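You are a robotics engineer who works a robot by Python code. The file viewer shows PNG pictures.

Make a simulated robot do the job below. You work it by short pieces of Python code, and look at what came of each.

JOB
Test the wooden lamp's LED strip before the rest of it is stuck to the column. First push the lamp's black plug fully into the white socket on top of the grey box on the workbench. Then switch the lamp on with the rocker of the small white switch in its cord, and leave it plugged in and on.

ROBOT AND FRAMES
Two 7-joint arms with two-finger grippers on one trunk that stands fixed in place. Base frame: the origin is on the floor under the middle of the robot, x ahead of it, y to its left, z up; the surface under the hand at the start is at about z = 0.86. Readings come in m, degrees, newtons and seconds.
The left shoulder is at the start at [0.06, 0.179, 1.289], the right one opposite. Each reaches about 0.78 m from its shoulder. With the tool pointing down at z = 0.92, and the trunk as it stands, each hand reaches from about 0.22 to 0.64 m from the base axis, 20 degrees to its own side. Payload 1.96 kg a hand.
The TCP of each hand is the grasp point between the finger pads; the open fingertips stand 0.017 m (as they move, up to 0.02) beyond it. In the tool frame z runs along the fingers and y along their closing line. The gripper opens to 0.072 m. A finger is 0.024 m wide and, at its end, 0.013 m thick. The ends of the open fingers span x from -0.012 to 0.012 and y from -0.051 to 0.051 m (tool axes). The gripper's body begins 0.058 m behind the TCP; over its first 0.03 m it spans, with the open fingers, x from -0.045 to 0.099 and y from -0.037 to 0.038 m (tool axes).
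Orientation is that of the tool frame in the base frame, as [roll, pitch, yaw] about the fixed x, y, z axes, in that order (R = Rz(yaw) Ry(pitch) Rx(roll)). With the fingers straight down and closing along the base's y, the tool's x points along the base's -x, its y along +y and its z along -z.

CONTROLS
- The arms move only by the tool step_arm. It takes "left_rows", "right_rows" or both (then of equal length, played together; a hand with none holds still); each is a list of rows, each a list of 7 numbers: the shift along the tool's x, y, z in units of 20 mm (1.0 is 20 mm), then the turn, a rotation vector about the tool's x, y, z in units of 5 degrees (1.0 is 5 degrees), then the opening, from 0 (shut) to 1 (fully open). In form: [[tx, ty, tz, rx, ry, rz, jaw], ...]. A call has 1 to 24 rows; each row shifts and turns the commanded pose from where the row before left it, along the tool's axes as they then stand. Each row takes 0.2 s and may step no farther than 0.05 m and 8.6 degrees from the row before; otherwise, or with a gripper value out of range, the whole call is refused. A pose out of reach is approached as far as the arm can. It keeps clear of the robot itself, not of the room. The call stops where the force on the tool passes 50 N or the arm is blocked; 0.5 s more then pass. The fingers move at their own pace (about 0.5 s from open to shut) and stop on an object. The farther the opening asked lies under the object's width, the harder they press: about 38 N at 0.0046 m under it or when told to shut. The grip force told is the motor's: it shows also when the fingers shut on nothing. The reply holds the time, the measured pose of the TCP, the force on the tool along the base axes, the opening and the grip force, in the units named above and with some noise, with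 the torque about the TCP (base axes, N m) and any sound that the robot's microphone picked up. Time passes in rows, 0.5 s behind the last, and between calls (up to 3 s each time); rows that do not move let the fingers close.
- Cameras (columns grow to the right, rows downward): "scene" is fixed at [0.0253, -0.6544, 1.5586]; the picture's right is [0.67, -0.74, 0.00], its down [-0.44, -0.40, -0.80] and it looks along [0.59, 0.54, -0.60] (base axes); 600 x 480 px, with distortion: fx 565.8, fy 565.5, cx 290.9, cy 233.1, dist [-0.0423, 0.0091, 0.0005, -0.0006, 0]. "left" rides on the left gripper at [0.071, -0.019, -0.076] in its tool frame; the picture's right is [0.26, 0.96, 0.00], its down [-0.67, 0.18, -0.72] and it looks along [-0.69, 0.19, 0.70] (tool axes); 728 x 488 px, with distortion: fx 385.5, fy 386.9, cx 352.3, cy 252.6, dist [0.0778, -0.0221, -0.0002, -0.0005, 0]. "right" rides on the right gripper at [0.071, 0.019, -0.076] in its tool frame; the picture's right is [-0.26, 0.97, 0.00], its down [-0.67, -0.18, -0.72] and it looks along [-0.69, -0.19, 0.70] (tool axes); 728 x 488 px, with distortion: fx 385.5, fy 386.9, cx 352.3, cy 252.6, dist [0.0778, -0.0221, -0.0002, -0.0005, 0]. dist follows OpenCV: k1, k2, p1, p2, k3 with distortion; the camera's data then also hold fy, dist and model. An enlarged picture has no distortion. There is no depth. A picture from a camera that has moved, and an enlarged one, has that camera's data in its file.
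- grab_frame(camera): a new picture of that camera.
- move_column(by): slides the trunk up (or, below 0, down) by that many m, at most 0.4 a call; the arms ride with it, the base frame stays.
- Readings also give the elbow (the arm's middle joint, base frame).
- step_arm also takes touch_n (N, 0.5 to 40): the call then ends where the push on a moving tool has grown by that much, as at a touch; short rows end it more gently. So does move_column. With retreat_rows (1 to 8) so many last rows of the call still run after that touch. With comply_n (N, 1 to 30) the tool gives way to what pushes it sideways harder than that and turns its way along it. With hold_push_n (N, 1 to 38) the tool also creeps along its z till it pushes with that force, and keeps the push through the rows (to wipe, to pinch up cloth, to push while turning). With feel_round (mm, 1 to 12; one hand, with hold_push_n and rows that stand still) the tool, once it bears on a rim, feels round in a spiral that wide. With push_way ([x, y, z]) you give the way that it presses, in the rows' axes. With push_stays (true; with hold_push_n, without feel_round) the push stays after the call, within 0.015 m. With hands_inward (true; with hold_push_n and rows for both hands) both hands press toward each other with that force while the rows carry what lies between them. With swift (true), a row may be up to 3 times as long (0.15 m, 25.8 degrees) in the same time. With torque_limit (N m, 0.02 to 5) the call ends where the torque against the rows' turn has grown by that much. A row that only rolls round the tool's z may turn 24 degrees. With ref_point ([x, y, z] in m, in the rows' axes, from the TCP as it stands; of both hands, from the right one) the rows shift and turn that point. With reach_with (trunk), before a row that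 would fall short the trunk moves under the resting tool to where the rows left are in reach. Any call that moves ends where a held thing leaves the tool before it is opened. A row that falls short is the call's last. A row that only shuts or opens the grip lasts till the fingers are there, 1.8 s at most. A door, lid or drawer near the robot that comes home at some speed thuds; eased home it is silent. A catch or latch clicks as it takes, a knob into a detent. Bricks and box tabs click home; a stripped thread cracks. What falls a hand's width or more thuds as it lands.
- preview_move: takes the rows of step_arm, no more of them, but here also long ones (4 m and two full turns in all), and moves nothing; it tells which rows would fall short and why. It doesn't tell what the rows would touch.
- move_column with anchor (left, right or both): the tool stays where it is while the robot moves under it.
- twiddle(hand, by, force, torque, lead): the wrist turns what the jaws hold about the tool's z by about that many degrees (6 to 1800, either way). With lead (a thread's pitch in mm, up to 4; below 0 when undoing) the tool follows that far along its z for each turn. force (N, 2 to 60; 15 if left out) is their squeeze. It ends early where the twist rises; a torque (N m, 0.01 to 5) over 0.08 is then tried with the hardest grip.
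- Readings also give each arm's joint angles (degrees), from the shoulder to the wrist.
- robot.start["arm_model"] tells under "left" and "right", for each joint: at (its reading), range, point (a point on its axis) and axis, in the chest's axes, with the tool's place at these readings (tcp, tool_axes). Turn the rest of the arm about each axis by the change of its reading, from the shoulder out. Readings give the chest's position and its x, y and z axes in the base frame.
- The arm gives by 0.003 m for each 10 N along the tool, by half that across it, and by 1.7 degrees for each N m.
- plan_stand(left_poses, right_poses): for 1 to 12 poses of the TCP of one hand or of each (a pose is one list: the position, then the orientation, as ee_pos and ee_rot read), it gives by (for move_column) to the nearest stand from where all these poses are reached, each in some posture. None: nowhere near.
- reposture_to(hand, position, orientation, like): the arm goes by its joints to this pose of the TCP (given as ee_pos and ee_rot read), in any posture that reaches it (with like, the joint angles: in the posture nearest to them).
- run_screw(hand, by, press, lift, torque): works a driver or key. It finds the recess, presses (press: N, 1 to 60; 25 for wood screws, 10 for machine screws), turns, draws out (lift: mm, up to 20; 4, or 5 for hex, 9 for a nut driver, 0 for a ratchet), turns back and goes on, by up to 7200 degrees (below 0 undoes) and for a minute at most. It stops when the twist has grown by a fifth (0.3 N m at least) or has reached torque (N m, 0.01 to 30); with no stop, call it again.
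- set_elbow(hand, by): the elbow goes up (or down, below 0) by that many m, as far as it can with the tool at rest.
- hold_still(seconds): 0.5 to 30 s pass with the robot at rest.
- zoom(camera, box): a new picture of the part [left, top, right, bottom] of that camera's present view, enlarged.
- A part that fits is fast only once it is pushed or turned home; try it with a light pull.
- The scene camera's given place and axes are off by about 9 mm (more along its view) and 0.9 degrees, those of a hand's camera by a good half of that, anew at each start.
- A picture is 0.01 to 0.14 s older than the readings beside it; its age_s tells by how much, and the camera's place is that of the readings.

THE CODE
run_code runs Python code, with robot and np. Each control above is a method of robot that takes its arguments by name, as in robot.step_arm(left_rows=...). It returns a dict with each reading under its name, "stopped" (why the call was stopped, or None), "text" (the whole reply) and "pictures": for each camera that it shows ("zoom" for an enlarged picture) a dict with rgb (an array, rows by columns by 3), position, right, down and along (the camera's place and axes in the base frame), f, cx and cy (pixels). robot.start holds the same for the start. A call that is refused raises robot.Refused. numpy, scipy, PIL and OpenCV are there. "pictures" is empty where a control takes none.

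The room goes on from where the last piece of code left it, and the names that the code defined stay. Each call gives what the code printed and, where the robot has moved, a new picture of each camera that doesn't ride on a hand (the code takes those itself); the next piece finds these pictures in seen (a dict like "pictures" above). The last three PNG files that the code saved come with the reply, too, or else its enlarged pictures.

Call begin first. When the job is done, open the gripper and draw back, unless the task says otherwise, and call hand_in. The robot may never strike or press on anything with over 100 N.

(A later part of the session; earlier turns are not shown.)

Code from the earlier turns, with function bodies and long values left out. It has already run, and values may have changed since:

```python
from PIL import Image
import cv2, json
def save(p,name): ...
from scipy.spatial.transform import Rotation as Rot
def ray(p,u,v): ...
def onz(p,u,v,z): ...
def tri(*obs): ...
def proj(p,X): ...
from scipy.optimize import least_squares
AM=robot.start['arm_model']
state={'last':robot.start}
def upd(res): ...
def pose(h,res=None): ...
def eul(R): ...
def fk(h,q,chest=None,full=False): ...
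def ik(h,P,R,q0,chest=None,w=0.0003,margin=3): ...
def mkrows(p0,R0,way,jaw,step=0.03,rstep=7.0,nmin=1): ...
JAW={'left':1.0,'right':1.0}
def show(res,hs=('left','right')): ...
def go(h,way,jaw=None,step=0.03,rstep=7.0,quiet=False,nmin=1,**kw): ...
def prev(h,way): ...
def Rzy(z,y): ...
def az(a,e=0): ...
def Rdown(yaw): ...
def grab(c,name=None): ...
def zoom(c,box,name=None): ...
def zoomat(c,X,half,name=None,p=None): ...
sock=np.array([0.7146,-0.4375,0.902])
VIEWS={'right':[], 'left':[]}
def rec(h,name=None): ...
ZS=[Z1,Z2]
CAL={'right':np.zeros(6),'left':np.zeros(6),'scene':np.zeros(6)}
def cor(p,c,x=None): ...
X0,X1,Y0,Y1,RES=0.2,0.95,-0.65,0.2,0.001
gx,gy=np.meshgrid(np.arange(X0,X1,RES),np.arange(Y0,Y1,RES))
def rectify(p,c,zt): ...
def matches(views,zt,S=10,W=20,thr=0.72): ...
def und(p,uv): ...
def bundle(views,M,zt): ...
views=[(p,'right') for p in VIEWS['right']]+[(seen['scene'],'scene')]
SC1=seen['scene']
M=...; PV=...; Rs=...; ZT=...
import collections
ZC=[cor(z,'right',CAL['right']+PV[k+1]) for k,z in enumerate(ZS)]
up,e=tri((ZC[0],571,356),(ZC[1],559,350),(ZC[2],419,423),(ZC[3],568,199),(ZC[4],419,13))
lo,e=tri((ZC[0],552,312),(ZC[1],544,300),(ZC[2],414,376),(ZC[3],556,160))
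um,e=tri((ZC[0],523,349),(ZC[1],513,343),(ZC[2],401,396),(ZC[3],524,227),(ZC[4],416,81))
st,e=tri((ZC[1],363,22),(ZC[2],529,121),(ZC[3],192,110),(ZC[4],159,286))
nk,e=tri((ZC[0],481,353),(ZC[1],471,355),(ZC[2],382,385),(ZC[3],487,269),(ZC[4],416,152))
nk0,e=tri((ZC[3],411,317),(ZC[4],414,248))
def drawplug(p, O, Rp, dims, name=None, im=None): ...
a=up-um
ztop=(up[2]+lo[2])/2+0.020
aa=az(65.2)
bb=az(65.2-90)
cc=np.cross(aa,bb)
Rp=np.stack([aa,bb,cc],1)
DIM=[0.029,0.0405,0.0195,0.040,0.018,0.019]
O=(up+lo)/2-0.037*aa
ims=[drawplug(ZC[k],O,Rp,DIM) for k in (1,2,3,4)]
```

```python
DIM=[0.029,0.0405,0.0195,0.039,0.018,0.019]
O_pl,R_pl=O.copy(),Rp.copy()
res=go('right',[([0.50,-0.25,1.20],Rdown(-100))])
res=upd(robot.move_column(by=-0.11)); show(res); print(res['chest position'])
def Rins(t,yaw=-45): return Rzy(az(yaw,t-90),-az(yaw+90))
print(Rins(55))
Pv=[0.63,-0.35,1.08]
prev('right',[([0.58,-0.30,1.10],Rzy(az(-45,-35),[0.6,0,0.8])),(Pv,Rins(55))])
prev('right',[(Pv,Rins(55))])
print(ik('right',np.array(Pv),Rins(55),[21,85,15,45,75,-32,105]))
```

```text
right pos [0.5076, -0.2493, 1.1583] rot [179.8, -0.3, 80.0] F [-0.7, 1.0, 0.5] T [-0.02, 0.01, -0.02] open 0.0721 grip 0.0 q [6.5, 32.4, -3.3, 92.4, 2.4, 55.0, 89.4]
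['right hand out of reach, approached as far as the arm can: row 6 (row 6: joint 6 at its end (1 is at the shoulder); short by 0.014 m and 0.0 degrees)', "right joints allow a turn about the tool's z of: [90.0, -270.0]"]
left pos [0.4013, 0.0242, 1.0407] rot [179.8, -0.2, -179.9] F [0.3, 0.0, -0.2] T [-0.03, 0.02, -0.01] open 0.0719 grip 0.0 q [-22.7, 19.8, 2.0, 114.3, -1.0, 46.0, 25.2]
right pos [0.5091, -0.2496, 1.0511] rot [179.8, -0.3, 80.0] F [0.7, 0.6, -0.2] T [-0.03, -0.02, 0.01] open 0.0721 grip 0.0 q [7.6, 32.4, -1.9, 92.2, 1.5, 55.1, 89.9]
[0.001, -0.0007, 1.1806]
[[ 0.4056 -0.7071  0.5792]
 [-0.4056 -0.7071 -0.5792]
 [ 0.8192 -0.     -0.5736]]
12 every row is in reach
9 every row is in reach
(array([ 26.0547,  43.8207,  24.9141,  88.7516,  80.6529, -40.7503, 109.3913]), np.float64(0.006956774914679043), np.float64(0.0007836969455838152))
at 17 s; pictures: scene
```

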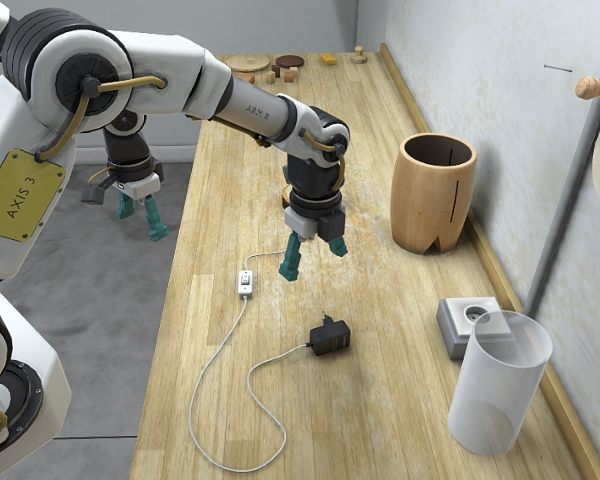

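```python
def simpath(h,way,n=10,verbose=True):
    p,R=pose(h); q=np.array(state['last'][h+'_joint angles'])
    for w in way:
        P,Q=np.array(w[0],float),w[1]; rv=Rot.from_matrix(R.T@Q).as_rotvec()
        for i in range(1,n+1):
            q,e,er=ik(h,p+(P-p)*i/n,R@Rot.from_rotvec(rv*i/n).as_matrix(),q,margin=0.5)
            if verbose and (i%2==0):
                pts=fk(h,q,full=True)[2]; print(q.round(0),round(e,1),round(er,1),'elbow',pts[3].round(2),'wrist',pts[5].round(2))
        p,R=P,Q
    return q
W1=([0.59,-0.29,1.06],Rzy(az(-55,-45),[0.5,-0.5,0.7]))
print(W1[1])
simpath('right',[W1,(Pv,Rins(55))])
print()
simpath('right',[(Pv,Rins(55))])
```

```text
[[ 0.7628  0.5036  0.4056]
 [ 0.6407 -0.504  -0.5792]
 [-0.0873  0.7017 -0.7071]]
[  3.  32.  -6.  94.  -2.  47. 100.] 0.0 0.0 elbow [ 0.23 -0.19  1.39] wrist [ 0.5  -0.24  1.24]
[ -3.  32. -12.  95.  -7.  39. 113.] 0.0 0.0 elbow [ 0.23 -0.18  1.39] wrist [ 0.5  -0.23  1.23]
[-12.  34. -21.  96. -13.  32. 128.] 0.0 0.0 elbow [ 0.24 -0.15  1.39] wrist [ 0.5  -0.21  1.22]
[-22.  39. -32.  95. -18.  28. 144.] 0.0 0.0 elbow [ 0.24 -0.12  1.37] wrist [ 0.5  -0.2   1.21]
[-31.  47. -43.  92. -19.  26. 159.] 0.0 0.0 elbow [ 0.26 -0.09  1.35] wrist [ 0.51 -0.18  1.19]
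[-31.  48. -45.  92. -13.  22. 170.] 0.0 0.0 elbow [ 0.26 -0.09  1.34] wrist [ 0.51 -0.2   1.2 ]
[-33.  52. -53.  92.   8.  18. 171.] 0.0 0.0 elbow [ 0.26 -0.08  1.33] wrist [ 0.51 -0.21  1.2 ]
[-35.  56. -59.  91.  29.  15. 171.] 0.0 0.0 elbow [ 0.27 -0.07  1.32] wrist [ 0.51 -0.22  1.19]
[-37.  63. -65.  90.  53.  16. 171.] 0.0 0.0 elbow [ 0.28 -0.06  1.29] wrist [ 0.52 -0.23  1.19]
[-40.  83. -85.  89.  90.  30. 171.] 0.3 0.7 elbow [ 0.29 -0.03  1.21] wrist [ 0.52 -0.24  1.19]

[  9.  31.  -4.  95.  10.  42. 103.] 0.0 0.0 elbow [ 0.22 -0.21  1.4 ] wrist [ 0.49 -0.27  1.24]
[  7.  30.  -8.  99.  17.  26. 119.] 0.0 0.0 elbow [ 0.22 -0.2   1.4 ] wrist [ 0.47 -0.28  1.23]
[ -1.  31. -18. 101.  24.  12. 138.] 0.0 0.0 elbow [ 0.23 -0.18  1.39] wrist [ 0.47 -0.27  1.22]
[-19.  40. -38.  98.  36.   5. 160.] 0.0 0.0 elbow [ 0.25 -0.13  1.37] wrist [ 0.49 -0.26  1.2 ]
[-40.  83. -85.  89.  90.  30. 171.] 0.3 0.7 elbow [ 0.29 -0.03  1.21] wrist [ 0.52 -0.24  1.19]
at 17 s; pictures: none, as the robot has not moved
```

```python
def jpath(h,q1,n=8):
    q0=np.array(state['last'][h+'_joint angles'])
    for i in range(n+1):
        q=q0+(np.array(q1)-q0)*i/n; P,R,pts=fk(h,q,full=True)
        print(P.round(3),'cam',(P+R@[0.085,0,-0.085]).round(2),'elbow',pts[3].round(2),'wrist',pts[5].round(2))
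def repo(h,P,R,like):
    res=upd(robot.reposture_to(hand=h,position=[float(x) for x in P],orientation=[float(x) for x in eul(R)],like=[float(x) for x in like])); show(res,(h,)); return res
Pv=np.array([0.62,-0.34,1.08])
q,e,er=ik('right',Pv,Rins(55),[15,42,5,90,75,-40,110]); print(q,e,er); jpath('right',q)
repo('right',Pv,Rins(55),q)
B0=rec('right','b0.png')
```

```text
[ 15.5165  39.6446  11.5222  92.2834  85.4853 -35.4305 113.3102] 4.847599596055338e-05 0.00016738012224883108
[ 0.506 -0.249  1.053] cam [ 0.52 -0.17  1.14] elbow [ 0.23 -0.2   1.39] wrist [ 0.5  -0.25  1.24]
[ 0.546 -0.226  1.051] cam [ 0.55 -0.16  1.15] elbow [ 0.23 -0.2   1.39] wrist [ 0.51 -0.25  1.23]
[ 0.585 -0.215  1.058] cam [ 0.59 -0.16  1.16] elbow [ 0.24 -0.21  1.38] wrist [ 0.51 -0.24  1.23]
[ 0.618 -0.216  1.069] cam [ 0.61 -0.17  1.18] elbow [ 0.24 -0.21  1.38] wrist [ 0.51 -0.24  1.22]
[ 0.643 -0.229  1.081] cam [ 0.63 -0.19  1.2 ] elbow [ 0.24 -0.21  1.38] wrist [ 0.51 -0.24  1.21]
[ 0.657 -0.253  1.09 ] cam [ 0.64 -0.23  1.21] elbow [ 0.25 -0.22  1.38] wrist [ 0.51 -0.24  1.21]
[ 0.658 -0.283  1.093] cam [ 0.64 -0.26  1.21] elbow [ 0.25 -0.22  1.37] wrist [ 0.51 -0.24  1.2 ]
[ 0.645 -0.313  1.09 ] cam [ 0.63 -0.3   1.21] elbow [ 0.25 -0.22  1.37] wrist [ 0.51 -0.23  1.19]
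[ 0.62 -0.34  1.08] cam [ 0.61 -0.33  1.2 ] elbow [ 0.25 -0.22  1.37] wrist [ 0.51 -0.23  1.19]
right pos [0.6205, -0.3388, 1.0792] rot [-179.9, -54.9, -45.2] F [-0.4, -0.7, -1.2] T [-0.01, -0.01, -0.01] open 0.0721 grip 0.0 q [14.8, 38.8, 10.7, 93.1, 85.9, -35.1, 113.7]
at 20 s; pictures: scene, b0.png
```

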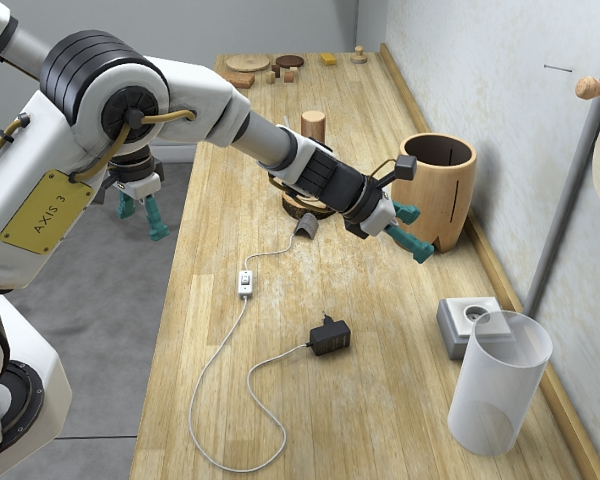

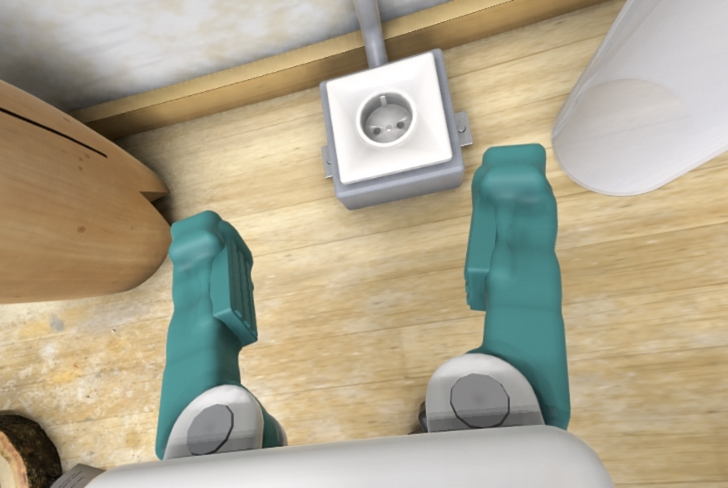

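```python
SZ=[zoomat('right',sock,70,'s0.png',B0)]
for i,(P,R) in enumerate([([0.665,-0.385,1.0],Rins(55)),([0.705,-0.415,1.0],Rins(55)),([0.70,-0.36,1.0],Rins(55,-50))]):
    res=go('right',[(P,R)])
    p=rec('right',f'b{i+1}.png'); SZ.append(zoomat('right',sock,100,f's{i+1}.png',p))
for i in (1,2,3): save(SZ[i],f's{i}.png')
```

```text
right pos [0.6645, -0.3856, 1.0013] rot [179.9, -55.0, -45.0] F [0.9, 0.3, -0.4] T [0.0, 0.0, 0.04] open 0.0721 grip 0.0 q [16.4, 58.2, 8.1, 74.0, 81.5, -31.1, 114.2]
["right joints allow a turn about the tool's z of: [60.0, -280.0]"]
right pos [0.7047, -0.4156, 1.002] rot [-180.0, -54.8, -45.2] F [0.6, 0.0, -0.1] T [0.01, 0.02, -0.01] open 0.0721 grip 0.1 q [19.5, 69.1, 13.0, 53.1, 93.4, -31.7, 93.5]
["right joints allow a turn about the tool's z of: [80.0, -260.0]"]
right pos [0.7006, -0.3605, 0.9999] rot [-179.8, -55.3, -50.2] F [0.2, -0.2, 0.4] T [-0.01, -0.01, 0.0] open 0.0721 grip 0.1 q [12.9, 67.6, 12.4, 56.7, 92.6, -40.5, 102.6]
["right joints allow a turn about the tool's z of: [70.0, -270.0]"]
at 24 s; pictures: scene, s1.png, s2.png, s3.png
```

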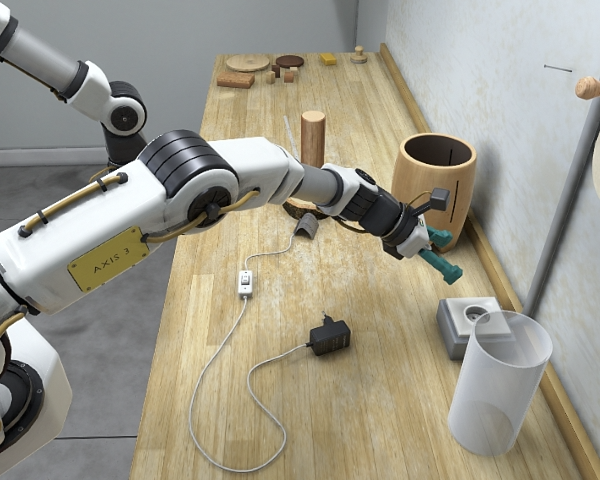

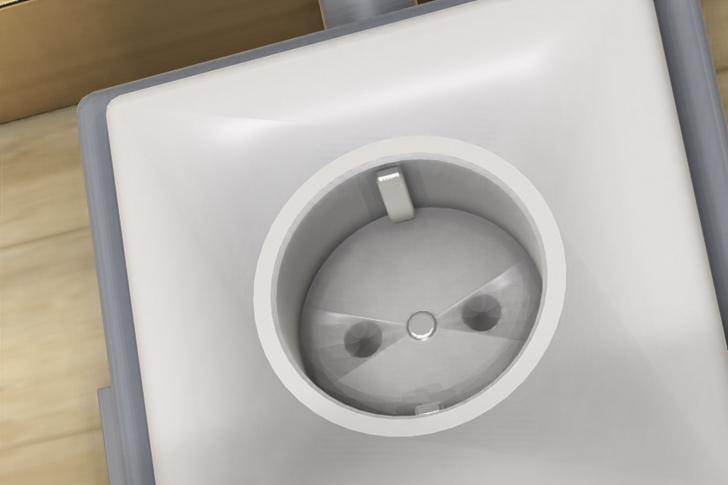

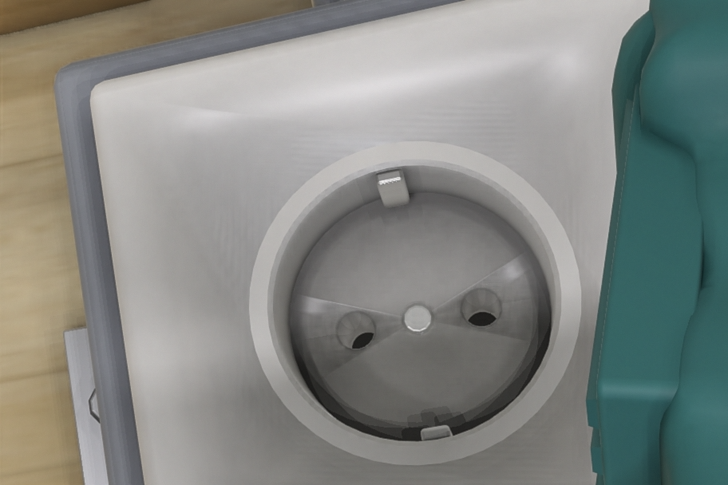

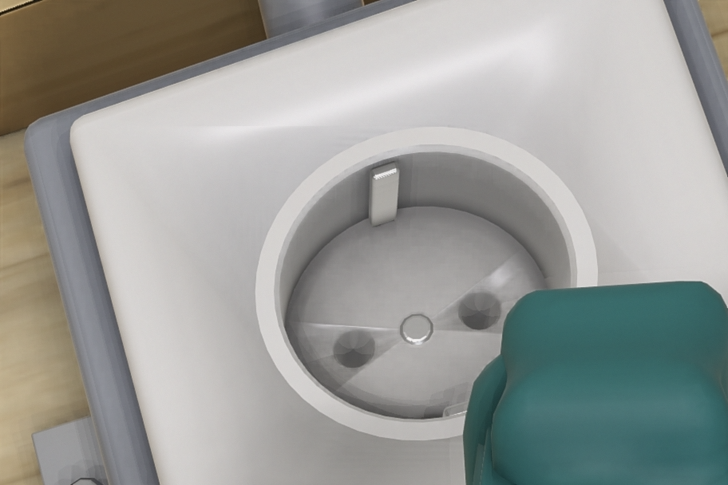

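```python
views=[(p,'right') for p in VIEWS['right']]+[(SC1,'scene')]
M,Rs=matches(views,ZT,S=8); ZT,PV=bundle(views,M,ZT)
print(collections.Counter((int(a),int(b)) for a,b in M[:,:2])); print(PV*1000)
SC=[cor(z,'right',CAL['right']+PV[6+k]) for k,z in enumerate(SZ)]
h1,e=tri((SC[1],363,339),(SC[2],356,330),(SC[3],354,349)); print(h1,e)
h2,e=tri((SC[1],481.5,312),(SC[2],481,307),(SC[3],479.5,311)); print(h2,e)
sc,e=tri((SC[1],422,325),(SC[2],417,318),(SC[3],416.5,328)); print(sc,e)
print('spacing',np.linalg.norm(h1-h2),'az',np.degrees(np.arctan2(*(h1-h2)[1::-1])))
cn,e=tri((SC[1],109,99),(SC[2],93,88),(SC[3],73,120)); print('plate corner',cn,e)
cg,e=tri((SC[1],80,97),(SC[2],58,70),(SC[3],27,125)); print('grey corner',cg,e)
rim={1:[(254,300),(566,270),(415,135),(400,436),(300,185),(530,375)],2:[(250,305),(581,305),(410,141),(415,464),(295,193),(540,410)],3:[(256,295),(597,270),(435,126),(410,440),(310,175)]}
def f(x): return [np.linalg.norm(onz(SC[k],u,v,x[2])[:2]-x[:2])-x[3] for k in rim for u,v in rim[k]]
s=least_squares(f,[*sc[:2],0.9,0.022],x_scale=0.001); print('rim',s.x,np.abs(s.fun).max())
ZC=[cor(z,'right',CAL['right']+PV[k+1]) for k,z in enumerate(ZS)]
up,e=tri((ZC[0],571,356),(ZC[1],559,350),(ZC[2],419,423),(ZC[3],568,199),(ZC[4],419,13)); print('upper tip',up,e)
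lo,e=tri((ZC[0],552,312),(ZC[1],544,300),(ZC[2],414,376),(ZC[3],556,160)); print('lower tip',lo,e)
O_pl=(up+lo)/2-0.037*aa; print(O_pl)
```

```text
n 1452 median err mm 1.2808975708593038 -> 0.13183549980859371
right [ 0.8815 -2.6916 -5.8523] [-0.0747 -0.0932 -0.2713]
left [ 0. -0. -0.] [-0. -0. -0.]
scene [ 2.0462  1.3926 -4.3746] [ 0.1052 -0.5943 -0.3274]
zt 0.8586095935594747
Counter({(0, 10): 114, (0, 1): 100, (1, 2): 95, (1, 10): 84, (0, 2): 72, (3, 10): 72, (2, 10): 68, (0, 5): 56, (1, 6): 52, (5, 10): 52, (4, 10): 50, (0, 3): 49, (2, 6): 49, (0, 4): 48, (1, 3): 48, (0, 6): 42, (6, 10): 42, (2, 3): 41, (3, 6): 34, (1, 4): 30, (4, 5): 28, (1, 5): 26, (3, 4): 20, (2, 4): 18, (2, 5): 16, (1, 9): 14, (2, 9): 13, (5, 6): 12, (6, 7): 12, (6, 9): 12, (4, 6): 10, (0, 9): 9, (1, 7): 9, (2, 7): 9, (9, 10): 8, (0, 7): 7, (7, 10): 7, (3, 7): 5, (7, 9): 4, (4, 7): 2, (4, 9): 2, (5, 7): 2, (6, 8): 2, (0, 8): 1, (1, 8): 1, (2, 8): 1, (3, 5): 1, (3, 9): 1, (7, 8): 1, (8, 9): 1})
[[-0.1051  0.3956  0.4648 -0.1699  0.4799  0.5447]
 [-0.3089  0.1719  0.2818 -0.5808 -1.134  -0.6229]
 [ 0.2703 -0.2341  0.7402  1.7195 -0.6166 -1.5259]
 [-0.1498  0.2472 -0.5029  0.2524  0.3301 -1.0846]
 [ 0.1017 -0.5836 -0.427  -0.5983 -1.6274  1.6758]
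 [-0.3082 -0.1617 -0.0053 -1.4936 -1.2798 -0.5228]
 [ 0.0676  0.2339 -0.6844 -0.142   1.4853 -0.7346]
 [ 0.1855 -0.1212  0.3296 -0.169   1.228   0.2563]
 [ 0.2093 -0.1277  0.3761  1.0772  0.8263  0.5668]
 [ 0.0527  0.133  -0.6771 -0.1022  0.0516  0.6902]
 [ 0.0091  0.0062 -0.0194  0.0735 -0.4149 -0.2285]]
[ 0.7103 -0.4298  0.8947] [0.1, 0.2, 0.1]
[ 0.697  -0.4432  0.8944] [0.1, 0.1, 0.1]
[ 0.7037 -0.4365  0.895 ] [0.2, 0.2, 0.1]
spacing 0.018945861783921204 az 45.34995984140374
plate corner [ 0.7609 -0.4364  0.9125] [0.3, 0.3, 0.1]
grey corner [ 0.7719 -0.4367  0.9024] [0.2, 0.3, 0.2]
rim [ 0.7036 -0.4365  0.9124  0.0228] 0.00017446138215186993
upper tip [ 0.56   -0.2301  0.888 ] [0.4, 0.3, 0.2, 0.3, 0.5]
lower tip [ 0.5599 -0.2302  0.8692] [0.3, 0.3, 0.3, 0.5]
[ 0.5444 -0.2638  0.8786]
at 24 s; pictures: none, as the robot has not moved
```

```python
SOCK=np.array([0.7036,-0.4365,0.9124]); SAZ=45.3
O_pl=np.array([0.5444,-0.2638,0.8784])
def Rplug(baz): 
    a,b=az(baz+90),az(baz); return np.stack([a,b,np.cross(a,b)],1)
UP=np.array([0,0,1.])
def right_pick(O,baz): return O+Rplug(baz)@[-0.0145,-0.024,0]+[0,0,0.005], Rdown(baz)
def left_neck(O,Rp,s=30):
    a,b,c=Rp.T; up=-c; s=np.radians(s)
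    z=-up*np.cos(s)-a*np.sin(s); return O+a*0.022+up*0.007, Rzy(z,b)
def right_side(O,Rp,t=60,ao=-0.021,bo=-0.008):
    a,b,c=Rp.T; t=np.radians(t); z=a*np.cos(t)+b*np.sin(t); x=-a*np.sin(t)+b*np.cos(t)
    return O+a*ao+b*bo, Rzy(z,np.cross(z,x))
P,R=right_pick(O_pl,-24.8); print(P,ik('right',P,R,[15,52,5,91,-6,36,20]))
O2=np.array([0.515,-0.22,0.8784]); B2=15
P,R=right_pick(O2,B2); print(P,ik('right',P,R,[15,52,5,91,-6,36,-20]))
P,R=left_neck(O2,Rplug(B2)); print(P,R,sep='\n'); qL=ik('left',P,R,[-30,60,0,70,0,20,-20]); print(qL, fk('left',qL[0],full=True)[2][[3,5]])
for Oh,bz in [([0.52,-0.20,1.0],0),([0.52,-0.20,1.0],-15),([0.54,-0.18,1.0],-15)]:
    P,R=left_neck(np.array(Oh),Rplug(bz)); q=ik('left',P,R,qL[0]); print('L',q)
    P,R=right_side(np.array(Oh),Rplug(bz)); q=ik('right',P,R,[15,50,5,110,0,-60,90]); print('R',q,fk('right',q[0],full=True)[2][[3,5]])
R_in=np.stack([-UP,az(SAZ-90),np.cross(-UP,az(SAZ-90))],1)
P,R=right_side(SOCK,R_in); print(P,eul(R),ik('right',P,R,[19,80,13,53,80,-31,100]))
```

```text
[ 0.5165 -0.2669  0.8834] (array([14.7076, 57.214 ,  5.0486, 85.2352, -6.9149, 37.8579, 18.3113]), np.float64(8.887153267086415e-05), np.float64(0.00010834535364893561))
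[ 0.4956 -0.2402  0.8834] (array([ 11.8159,  53.5514,   4.7059,  93.0746,  -6.828 ,  33.6578, -18.3139]), np.float64(2.9982752378818073e-05), np.float64(7.311901259737494e-05))
[ 0.5093 -0.1987  0.8854]
[[-0.2241  0.9659  0.1294]
 [ 0.8365  0.2588 -0.483 ]
 [-0.5     0.     -0.866 ]]
(array([-19.4268,  72.3532,  25.067 ,  65.3581,  -1.7404,  24.2593, -50.2505]), np.float64(0.00022438861094812676), np.float64(0.000834009456689619)) [[ 0.3075  0.0761  1.2323]
 [ 0.485  -0.1079  1.0482]]
L (array([-11.6833,  60.588 ,  32.6542,  65.1602,  -1.7781,  44.5584, -63.272 ]), np.float64(0.00012107032954737629), np.float64(0.00030098176380664204))
R (array([ 91.395 , 100.4009,  62.1578, 116.7531,  72.7945,  19.296 ,  84.5866]), np.float64(0.03870409369307499), np.float64(0.006852303478767489)) [[ 0.0852 -0.4418  1.1156]
 [ 0.3492 -0.3151  1.    ]]
L (array([-12.4789,  64.5984,  32.8701,  57.5915,  -0.0063,  52.    , -78.7244]), np.float64(1.4950229676911577), np.float64(3.448359463928763))
R (array([111.437 , 135.1827,  63.7584, 125.1854,   6.911 , -10.5112, 122.4259]), np.float64(0.0004412205303052674), np.float64(0.0016681083609700555)) [[ 0.0243 -0.3569  0.9779]
 [ 0.3253 -0.2669  1.    ]]
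L (array([-10.0553,  65.263 ,  32.9427,  56.4511,  -0.0037,  52.    , -81.1275]), np.float64(2.286300353844808), np.float64(5.223831455867687))
R (array([104.818 , 138.8458,  67.0876, 122.3922,   1.7056, -13.3025, 125.6518]), np.float64(0.0004463301878472561), np.float64(0.0017678379270405858)) [[ 0.0489 -0.3486  0.9681]
 [ 0.3453 -0.2469  1.    ]]
[ 0.6979 -0.4309  0.9334] [180.  -60.  -44.7] (array([ 19.6856,  80.2964,  10.7218,  48.3486,  72.3023, -29.9946, 114.3511]), np.float64(0.0002721894620203061), np.float64(0.0006008936606000857))
at 24 s; pictures: none, as the robot has not moved
```

```python
def Rroll(baz,phi,pitch=0):
    b=az(baz,pitch); a0=az(baz+90); u=np.cross(b,a0); ph=np.radians(phi)
    a=a0*np.cos(ph)-u*np.sin(ph); return np.stack([a,b,np.cross(a,b)],1)
def margin(h,q):
    rg=np.array(AM[h]['range']); return np.minimum(q-rg[:,0],rg[:,1]-q).min()
for Oh in ([0.53,-0.20,1.02],[0.55,-0.22,1.0]):
  for bz in (-15,-30):
    for phi in (45,60,90):
        Rp_=Rroll(bz,phi); Oh=np.array(Oh)
        P,R=left_neck(Oh,Rp_); q=ik('left',P,R,[-15,65,20,75,-40,-20,-30],w=0.001); pl=fk('left',q[0],full=True)[2][[3,5]]
        P2,R2=right_side(Oh,Rp_); q2=ik('right',P2,R2,[20,50,15,110,70,-45,130],w=0.001); pr=fk('right',q2[0],full=True)[2][[3,5]]
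        print(Oh,bz,phi,'L',q[0].round(0),round(q[1],1),pl.round(2).tolist(),'R',q2[0].round(0),round(q2[1],1),pr.round(2).tolist())
```

```text
[ 0.53 -0.2   1.02] -15 45 L [-22.  79.  -7.  45. -94. -81.  58.] 0.0 [[0.31, 0.08, 1.2], [0.58, -0.0, 1.06]] R [ 80.  76.  69. 133.   0. -41. 153.] 0.0 [[0.14, -0.43, 1.23], [0.34, -0.23, 1.1]]
[ 0.53 -0.2   1.02] -15 60 L [-20.  91.  -3.  32. -85. -87.  58.] 0.0 [[0.31, 0.09, 1.14], [0.58, -0.0, 1.0]] R [ 67.  54.  62. 133.   8. -45. 160.] 0.0 [[0.18, -0.38, 1.33], [0.35, -0.21, 1.12]]
[ 0.53 -0.2   1.02] -15 90 L [-21. 109.  14.  14. -75. -91.  57.] 7.5 [[0.29, 0.09, 1.06], [0.55, -0.02, 0.92]] R [ 26.  30.  32. 131.  32. -45. 151.] 0.0 [[0.21, -0.23, 1.4], [0.37, -0.16, 1.14]]
[ 0.53 -0.2   1.02] -30 45 L [ -19.   94.    1.   14. -108.  -88.   70.] 6.7 [[0.31, 0.09, 1.13], [0.6, -0.01, 1.06]] R [ 66.  65.  64. 135.   9. -62. 169.] 0.0 [[0.19, -0.4, 1.28], [0.34, -0.19, 1.1]]
[ 0.53 -0.2   1.02] -30 60 L [ -17.   99.   15.   14. -109.  -88.   67.] 9.7 [[0.31, 0.09, 1.1], [0.59, -0.01, 1.02]] R [ 51.  46.  55. 133.  25. -59. 169.] 0.0 [[0.21, -0.32, 1.35], [0.35, -0.16, 1.12]]
[ 0.53 -0.2   1.02] -30 90 L [-19. 108.  20.  14. -86. -92.  65.] 16.5 [[0.29, 0.09, 1.07], [0.55, -0.02, 0.93]] R [ 14.  31.  27. 126.  56. -52. 146.] 0.0 [[0.23, -0.2, 1.39], [0.38, -0.11, 1.14]]
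[ 0.55 -0.22  1.  ] -15 45 L [-21.  96.  -4.  14. -98. -78.  71.] 1.9 [[0.31, 0.09, 1.12], [0.59, -0.02, 1.04]] R [ 80.  82.  68. 126.  -2. -36. 150.] 0.0 [[0.14, -0.44, 1.21], [0.36, -0.25, 1.08]]
[ 0.55 -0.22  1.  ] -15 60 L [-20. 101.   4.  14. -91. -79.  65.] 5.2 [[0.3, 0.09, 1.09], [0.58, -0.02, 0.99]] R [ 66.  59.  59. 127.   4. -42. 158.] 0.0 [[0.19, -0.39, 1.3], [0.37, -0.23, 1.1]]
[ 0.55 -0.22  1.  ] -15 90 L [-21. 110.  18.  14. -77. -82.  56.] 14.8 [[0.28, 0.08, 1.06], [0.54, -0.03, 0.91]] R [ 29.  37.  31. 125.  27. -45. 150.] 0.0 [[0.23, -0.25, 1.38], [0.39, -0.18, 1.12]]
[ 0.55 -0.22  1.  ] -30 45 L [ -21.   95.   -2.   14. -104.  -80.   69.] 13.3 [[0.31, 0.08, 1.12], [0.6, -0.03, 1.05]] R [ 66.  68.  61. 129.   4. -58. 169.] 0.0 [[0.19, -0.4, 1.26], [0.36, -0.21, 1.08]]
[ 0.55 -0.22  1.  ] -30 60 L [ -19.  100.   13.   14. -105.  -80.   66.] 16.5 [[0.3, 0.09, 1.1], [0.59, -0.02, 1.01]] R [ 50.  51.  51. 127.  20. -56. 169.] 0.0 [[0.22, -0.33, 1.33], [0.37, -0.18, 1.1]]
[ 0.55 -0.22  1.  ] -30 90 L [-21. 109.  17.  14. -82. -84.  64.] 23.8 [[0.29, 0.08, 1.06], [0.55, -0.03, 0.93]] R [ 16.  37.  25. 121.  50. -51. 147.] 0.0 [[0.25, -0.22, 1.38], [0.4, -0.13, 1.12]]
at 24 s; pictures: none, as the robot has not moved
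```

```python
for Oh in ([0.53,-0.15,1.02],[0.55,-0.18,1.02]):
  for bz in (0,15):
    for phi in (45,60,75):
        Rp_=Rroll(bz,phi); Oh=np.array(Oh)
        P,R=left_neck(Oh,Rp_); q=ik('left',P,R,[-15,65,20,75,60,40,-80],w=0.001); pl=fk('left',q[0],full=True)[2][[3,5]]
        qb=ik('left',P,R,[-15,65,0,75,-90,-60,60],w=0.001)
        P2,R2=right_side(Oh,Rp_); q2=ik('right',P2,R2,[30,50,25,120,30,-45,140],w=0.001); pr=fk('right',q2[0],full=True)[2][[3,5]]
        print(Oh,bz,phi,'L',q[0].round(0),round(q[1],1),qb[0].round(0),round(qb[1],1),'R',q2[0].round(0),round(q2[1],1),pr.round(2).tolist())
```

```text
[ 0.53 -0.15  1.02] 0 45 L [   7.   69.   33.   77.   63.   51. -133.] 0.0 [-13.  63.   3.  77. -91. -68.  42.] 0.0 R [ 77.  77.  70. 130.  -3. -26. 150.] 0.0 [[0.15, -0.43, 1.23], [0.36, -0.23, 1.1]]
[ 0.53 -0.15  1.02] 0 60 L [  17.   87.   52.   71.   49.   52. -135.] 0.0 [ -9.  72.   8.  71. -85. -77.  36.] 0.0 R [ 67.  58.  64. 131.  -0. -33. 155.] 0.0 [[0.18, -0.39, 1.31], [0.36, -0.21, 1.12]]
[ 0.53 -0.15  1.02] 0 75 L [  22.  121.   90.   63.    2.   52. -120.] 0.6 [ -8.  83.  13.  61. -81. -86.  34.] 0.0 R [ 52.  41.  53. 132.   6. -38. 158.] 0.0 [[0.2, -0.31, 1.37], [0.36, -0.18, 1.13]]
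[ 0.53 -0.15  1.02] 15 45 L [   4.   60.   27.   92.   95.   44. -154.] 0.0 [-15.  56.   3.  92. -71. -59.  30.] 0.0 R [ 80.  81.  72. 121.  12.  -3. 126.] 0.0 [[0.14, -0.44, 1.21], [0.39, -0.27, 1.1]]
[ 0.53 -0.15  1.02] 15 60 L [  11.   74.   37.   87.   93.   52. -163.] 0.0 [-11.  65.   8.  87. -66. -71.  22.] 0.0 R [ 76.  71.  70. 125.   4. -12. 131.] 0.0 [[0.16, -0.42, 1.26], [0.38, -0.25, 1.12]]
[ 0.53 -0.15  1.02] 15 75 L [  20.   96.   56.   78.   72.   52. -164.] 0.0 [ -8.  77.  14.  78. -66. -81.  17.] 0.0 R [ 68.  57.  65. 128.  -3. -21. 138.] 0.0 [[0.18, -0.38, 1.32], [0.37, -0.22, 1.13]]
[ 0.55 -0.18  1.02] 0 45 L [   0.   73.   32.   66.   62.   52. -127.] 0.0 [-16.  68.   3.  66. -91. -66.  48.] 0.0 R [ 79.  80.  71. 124.   1. -20. 144.] 0.0 [[0.14, -0.44, 1.22], [0.38, -0.26, 1.1]]
[ 0.55 -0.18  1.02] 0 60 L [  10.   92.   56.   59.   43.   52. -129.] 0.0 [-13.  78.   8.  59. -85. -74.  42.] 0.0 R [ 71.  63.  66. 126.  -0. -27. 150.] 0.0 [[0.17, -0.4, 1.29], [0.38, -0.24, 1.12]]
[ 0.55 -0.18  1.02] 0 75 L [  12.  121.   96.   53.    1.   52. -119.] 1.4 [-12.  90.  14.  46. -80. -83.  41.] 0.0 R [ 57.  45.  55. 127.   3. -33. 154.] 0.0 [[0.2, -0.33, 1.36], [0.38, -0.21, 1.13]]
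[ 0.55 -0.18  1.02] 15 45 L [   2.   65.   32.   83.   90.   39. -148.] 0.0 [-17.  60.   4.  83. -72. -55.  35.] 0.0 R [ 79.  80.  71. 115.  17.   4. 122.] 0.0 [[0.14, -0.44, 1.22], [0.41, -0.3, 1.1]]
[ 0.55 -0.18  1.02] 15 60 L [   4.   76.   35.   78.   94.   51. -159.] 0.0 [-13.  69.  10.  78. -66. -66.  25.] 0.0 R [ 77.  72.  70. 119.   8.  -6. 126.] 0.0 [[0.15, -0.42, 1.25], [0.4, -0.28, 1.12]]
[ 0.55 -0.18  1.02] 15 75 L [  12.   98.   57.   68.   72.   52. -160.] 0.0 [-11.  81.  16.  68. -66. -77.  21.] 0.0 R [ 71.  61.  66. 122.  -1. -15. 132.] 0.0 [[0.17, -0.4, 1.3], [0.39, -0.25, 1.13]]
at 24 s; pictures: none, as the robot has not moved
```

```python
res=go('right',[([0.60,-0.31,1.07],Rins(55))])
P,R=right_pick(O_pl,-24.8)
q,e,er=ik('right',P+[0,0,0.10],R,[12,48,2,90,-3,45,18]); print(q,e,er); jpath('right',q)
repo('right',P+[0,0,0.10],R,q)
res=go('right',[(P+[0,0,0.055],R)],jaw=0.72)
p=rec('right'); drawplug(cor(p,'right'),O_pl,Rplug(-24.8),DIM,'ov.png')
```

```text
right pos [0.6009, -0.3113, 1.0702] rot [-179.9, -54.6, -45.3] F [-1.1, -0.1, 0.7] T [0.01, -0.05, 0.0] open 0.0721 grip 0.0 q [12.4, 36.3, 11.6, 99.3, 83.3, -38.1, 119.8]
["right joints allow a turn about the tool's z of: [50.0, -290.0]"]
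[13.1601 42.8494  2.9371 89.1103 -2.676  48.1124 15.5915] 3.1415827969041754e-05 4.7781950747342225e-05
[ 0.6   -0.31   1.074] cam [ 0.58 -0.3   1.19] elbow [ 0.24 -0.21  1.38] wrist [ 0.49 -0.2   1.18]
[ 0.626 -0.29   1.073] cam [ 0.62 -0.26  1.19] elbow [ 0.25 -0.21  1.38] wrist [ 0.49 -0.21  1.18]
[ 0.641 -0.267  1.067] cam [ 0.63 -0.22  1.18] elbow [ 0.25 -0.21  1.37] wrist [ 0.5  -0.22  1.18]
[ 0.644 -0.245  1.056] cam [ 0.63 -0.18  1.16] elbow [ 0.25 -0.22  1.37] wrist [ 0.5  -0.23  1.18]
[ 0.634 -0.228  1.04 ] cam [ 0.6  -0.15  1.13] elbow [ 0.25 -0.22  1.37] wrist [ 0.51 -0.23  1.18]
[ 0.614 -0.221  1.021] cam [ 0.56 -0.15  1.1 ] elbow [ 0.26 -0.22  1.36] wrist [ 0.51 -0.24  1.18]
[ 0.586 -0.225  1.003] cam [ 0.52 -0.16  1.08] elbow [ 0.26 -0.22  1.36] wrist [ 0.51 -0.25  1.17]
[ 0.552 -0.241  0.989] cam [ 0.48 -0.19  1.07] elbow [ 0.26 -0.22  1.36] wrist [ 0.51 -0.26  1.17]
[ 0.517 -0.267  0.983] cam [ 0.44 -0.23  1.07] elbow [ 0.26 -0.22  1.35] wrist [ 0.52 -0.27  1.17]
right pos [0.5164, -0.266, 0.9836] rot [179.8, 0.0, 155.3] F [-0.2, 0.8, -0.3] T [0.0, -0.02, 0.02] open 0.0721 grip 0.1 q [13.2, 42.2, 2.9, 89.6, -2.3, 48.2, 15.2]
right pos [0.5168, -0.2686, 0.9375] rot [180.0, 0.0, 155.2] F [-0.5, -0.7, 0.4] T [0.0, -0.01, 0.03] open 0.0518 grip 0.1 q [12.7, 48.2, 2.3, 88.8, -2.6, 42.9, 15.6]
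["right joints allow a turn about the tool's z of: [190.0, -210.0]"]
at 29 s; pictures: scene, ov.png
```

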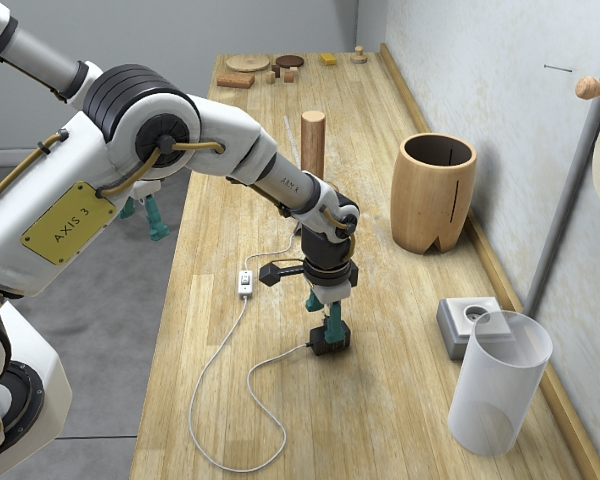

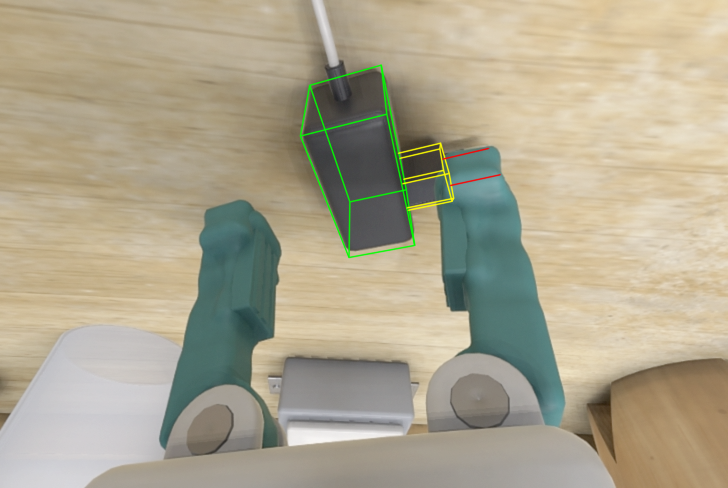

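```python
res=go('right',[(P,R)],step=0.01,touch_n=6)
p=grab('right'); drawplug(cor(p,'right'),O_pl,Rplug(-24.8),DIM,'ov.png')
def jawto(h,j,n=4):
    JAW[h]=j; res=upd(robot.step_arm(**{h+'_rows':[[0,0,0,0,0,0,j]]*n})); show(res,(h,)); return res
if not res['stopped']:
    jawto('right',0.48,2); jawto('right',0.3,4)
    p=grab('right'); drawplug(cor(p,'right'),O_pl,Rplug(-24.8),DIM,'ov2.png')
```

```text
right pos [0.5173, -0.2648, 0.8833] rot [180.0, -0.1, 155.2] F [0.3, -0.7, 0.8] T [-0.07, 0.0, 0.02] open 0.0518 grip 0.1 q [12.2, 56.2, 1.9, 86.2, -2.7, 37.5, 15.9]
["right joints allow a turn about the tool's z of: [190.0, -220.0]"]
right pos [0.5172, -0.2653, 0.8832] rot [-180.0, -0.1, 155.2] F [0.5, 0.6, -0.4] T [0.05, 0.01, 0.01] open 0.035 grip 0.1 q [12.3, 56.2, 1.9, 86.2, -2.7, 37.6, 15.8]
["right joints allow a turn about the tool's z of: [190.0, -220.0]"]
right pos [0.5175, -0.2652, 0.883] rot [-180.0, -0.1, 155.2] F [0.6, 0.6, -0.4] T [-0.01, 0.01, -0.02] open 0.032 grip 32.4 q [12.3, 56.3, 1.9, 86.0, -2.7, 37.7, 15.8]
["right joints allow a turn about the tool's z of: [190.0, -220.0]"]
at 34 s; pictures: scene, ov.png, ov2.png
```

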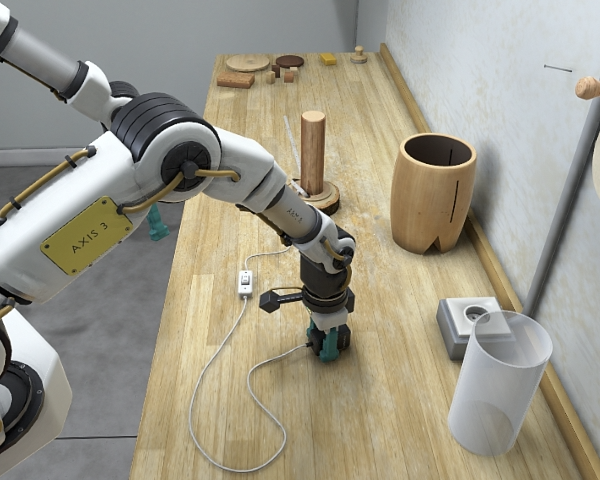

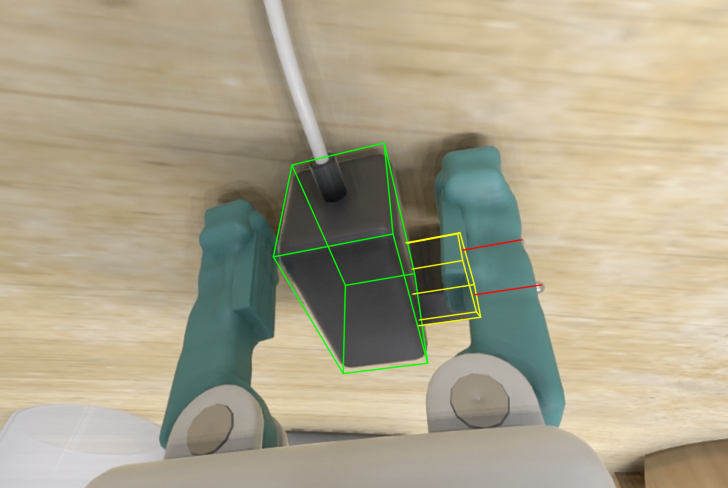

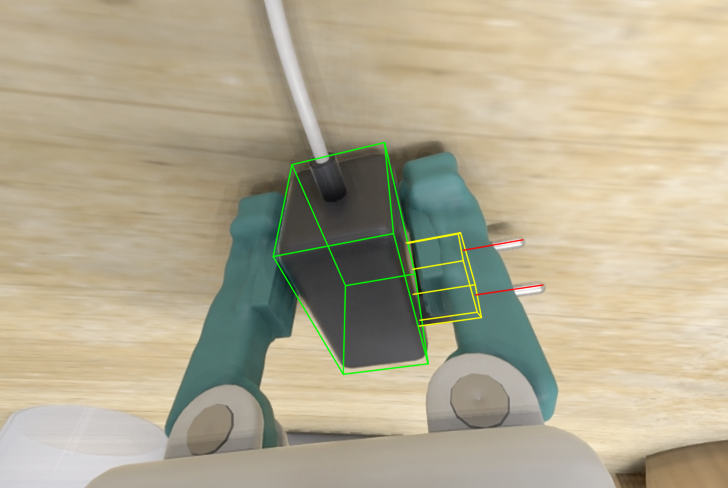

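```python
zoom('right',[210,130,510,331],'z1.png')
pg,Rg=pose('right'); 
P2,R2=right_pick(O2,B2); P2[2]=pg[2]
res=go('right',[(pg+[0,0,0.015],Rg)],step=0.01)
res=go('right',[(P2+[0,0,0.015],R2)],step=0.01,rstep=4)
p=grab('right','r.png')
```

```text
right pos [0.5155, -0.2664, 0.8989] rot [-180.0, -0.1, 155.2] F [0.4, -0.6, -1.2] T [-0.02, 0.04, 0.03] open 0.032 grip 33.0 q [12.4, 54.1, 2.0, 86.9, -2.6, 39.1, 15.6]
["right joints allow a turn about the tool's z of: [190.0, -220.0]"]
right pos [0.4946, -0.2397, 0.8961] rot [180.0, -0.1, -165.1] F [1.2, 0.3, -0.9] T [0.01, 0.01, 0.0] open 0.032 grip 32.8 q [15.9, 51.1, 10.0, 94.4, -13.5, 35.7, -13.4]
["right joints allow a turn about the tool's z of: [230.0, -190.0]"]
at 38 s; pictures: scene, z1.png, r.png
```

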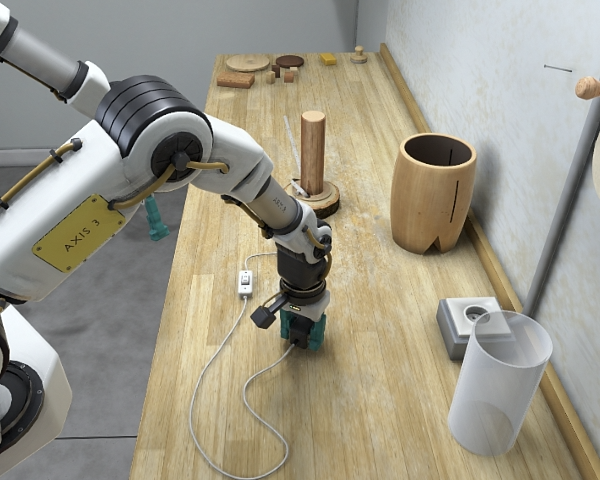

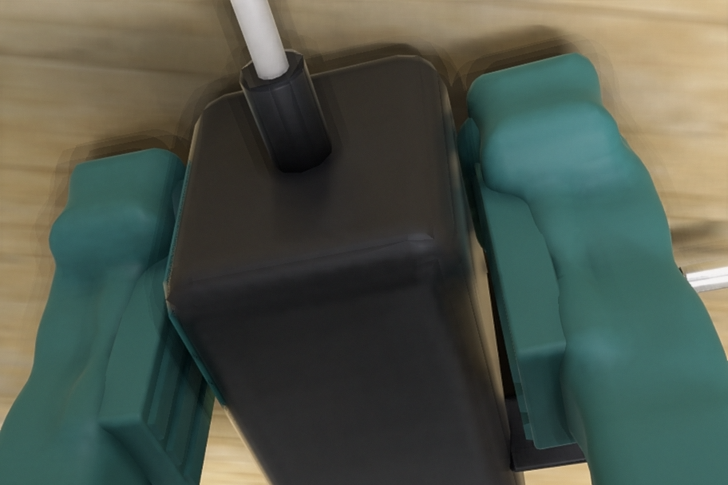

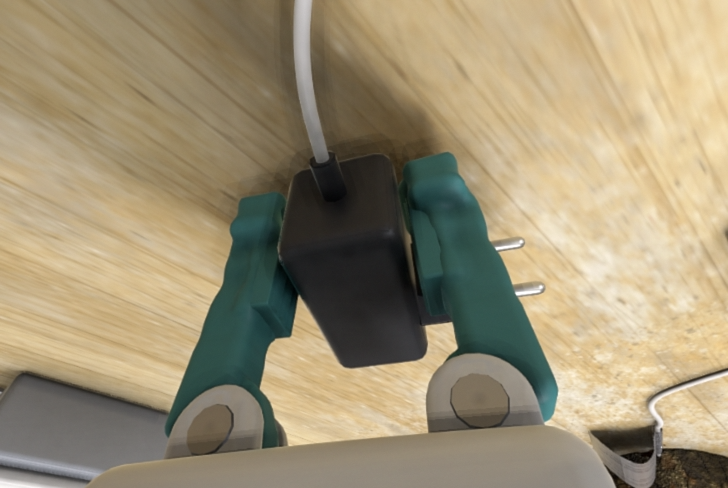

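```python
res=go('right',[(P2+[0,0,-0.001],R2)],step=0.003,touch_n=2.5)
jawto('right',0.72,4)
p,R=pose('right')
res=go('right',[(p+[0,0,0.09],R)],step=0.015)
C1=rec('right','r.png'); drawplug(cor(C1,'right'),O2,Rplug(B2),DIM,'ov.png')
CZ1=zoomat('right',O2,130,'z1.png',C1)
```

```text
right pos [0.4971, -0.241, 0.8837] rot [180.0, -0.2, -165.2] F [-0.1, 0.0, -1.3] T [0.0, 0.0, 0.03] open 0.032 grip 32.9 q [15.6, 53.5, 9.5, 93.1, -13.7, 34.6, -13.3]
STOPPED stopped in row 5 (right hand): the force on the tool changed by as much as was asked; the commanded pose now lies on the row's line, as far along as the tool got
["right joints allow a turn about the tool's z of: [230.0, -190.0]", "stopped in row 5 (right hand): the force on the tool changed by as much as was asked; the commanded pose now lies on the row's line, as far along as the tool got"]
right pos [0.4973, -0.2407, 0.8836] rot [-179.7, 0.0, -165.2] F [-0.8, -0.3, 0.7] T [-0.03, -0.01, 0.04] open 0.0516 grip 0.0 q [15.2, 53.4, 9.2, 93.3, -13.9, 34.1, -12.9]
["right joints allow a turn about the tool's z of: [230.0, -190.0]"]
right pos [0.4965, -0.2408, 0.9735] rot [-179.7, 0.1, -165.2] F [0.6, -0.4, -0.4] T [0.0, 0.04, 0.02] open 0.0516 grip 0.1 q [17.2, 39.9, 11.7, 97.2, -11.4, 43.8, -14.8]
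["right joints allow a turn about the tool's z of: [220.0, -180.0]"]
at 43 s; pictures: scene, r.png, ov.png, z1.png
```

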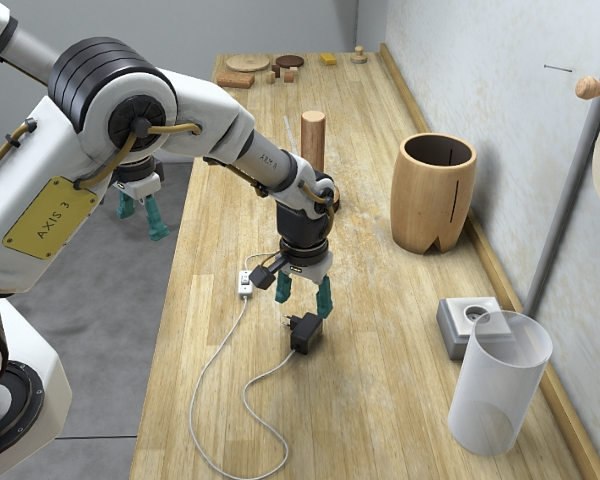

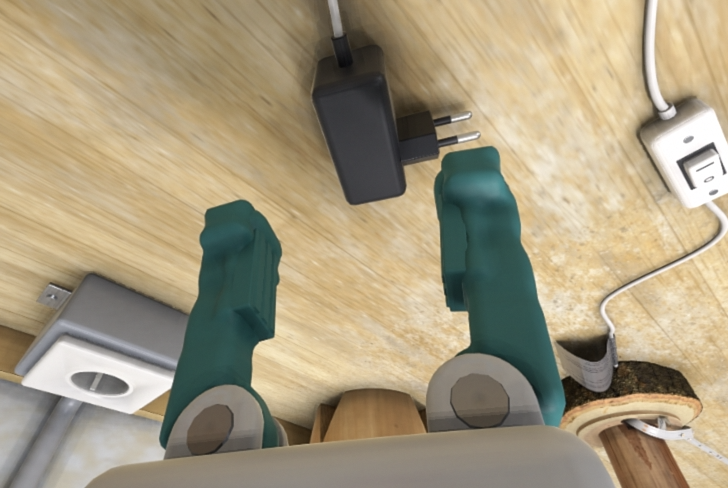

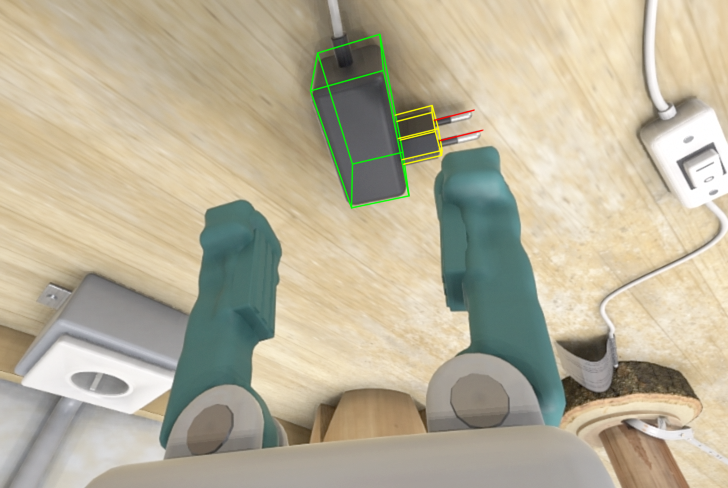

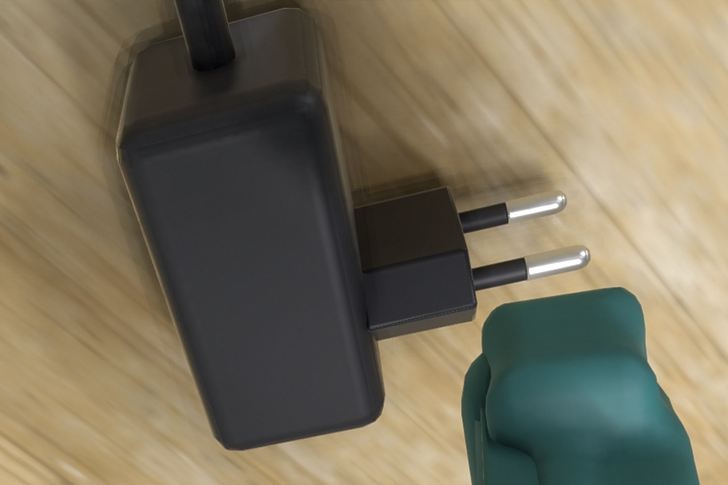

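```python
c=cor(CZ1,'right'); u_=onz(c,590,254,0.888); l_=onz(c,566,199,0.8692); m_=onz(c,474,279,0.888)
print(u_,l_,np.degrees(np.arctan2(*(u_-m_)[1::-1]))-90)
Oh=np.array([0.54,-0.16,1.02]); Rh=Rroll(8,45)
Pr,Rr=right_side(Oh,Rh); print(Pr,Rr,sep='\n')
for d in (0,0.04,0.08):
    q,e,er=ik('right',Pr-Rr[:,2]*d,Rr,[60,60,55,125,30,-25,140],w=0.001); print(q.round(0),e,er,fk('right',q,full=True)[2][[3,5]].round(2).tolist())
Ps=Pr-Rr[:,2]*0.05+[0.0,-0.10,0.03]
q,e,er=ik('right',Ps,Rr,[60,60,55,125,30,-25,140],w=0.001); print(Ps,q.round(0),e,er); jpath('right',q)
```

```text
[ 0.5073 -0.1847  0.888 ] [ 0.5074 -0.1848  0.8692] 14.112227249510084
[ 0.5341 -0.1758  1.0348]
[[ 0.5804  0.0984  0.8084]
 [-0.5368 -0.7002  0.4706]
 [ 0.6124 -0.7071 -0.3536]]
[ 80.  83.  73. 123.  10. -12. 130.] 0.0023989718861465365 0.008192323117238167 [[0.14, -0.44, 1.2], [0.38, -0.26, 1.1]]
[ 89.  80.  74. 129.  11.  -9. 129.] 0.002888077270646224 0.007421764659931273 [[0.1, -0.44, 1.22], [0.35, -0.28, 1.12]]
[ 98.  76.  76. 135.  14.  -5. 127.] 0.003934394036384333 0.006426710736488863 [[0.06, -0.44, 1.23], [0.32, -0.3, 1.13]]
[ 0.4937 -0.2994  1.0825] [ 99.  69.  74. 120.  21.  13. 125.] 0.0037872579167770246 0.005880563091937878
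[ 0.496 -0.241  0.974] cam [ 0.41 -0.26  1.06] elbow [ 0.25 -0.23  1.36] wrist [ 0.49 -0.24  1.16]
[ 0.479 -0.236  0.947] cam [ 0.4  -0.23  1.03] elbow [ 0.25 -0.26  1.35] wrist [ 0.48 -0.26  1.13]
[ 0.469 -0.228  0.932] cam [ 0.39 -0.21  1.02] elbow [ 0.24 -0.3   1.34] wrist [ 0.46 -0.29  1.11]
[ 0.465 -0.221  0.93 ] cam [ 0.41 -0.19  1.03] elbow [ 0.23 -0.33  1.33] wrist [ 0.44 -0.3   1.1 ]
[ 0.469 -0.218  0.941] cam [ 0.44 -0.19  1.05] elbow [ 0.2  -0.36  1.32] wrist [ 0.42 -0.32  1.09]
[ 0.477 -0.223  0.963] cam [ 0.47 -0.22  1.08] elbow [ 0.17 -0.39  1.3 ] wrist [ 0.4  -0.33  1.1 ]
[ 0.487 -0.238  0.995] cam [ 0.49 -0.26  1.11] elbow [ 0.14 -0.41  1.29] wrist [ 0.39 -0.35  1.11]
[ 0.494 -0.264  1.036] cam [ 0.49 -0.32  1.14] elbow [ 0.1  -0.43  1.28] wrist [ 0.37 -0.37  1.13]
[ 0.494 -0.299  1.083] cam [ 0.47 -0.38  1.16] elbow [ 0.05 -0.44  1.27] wrist [ 0.34 -0.39  1.15]
at 43 s; pictures: none, as the robot has not moved
```

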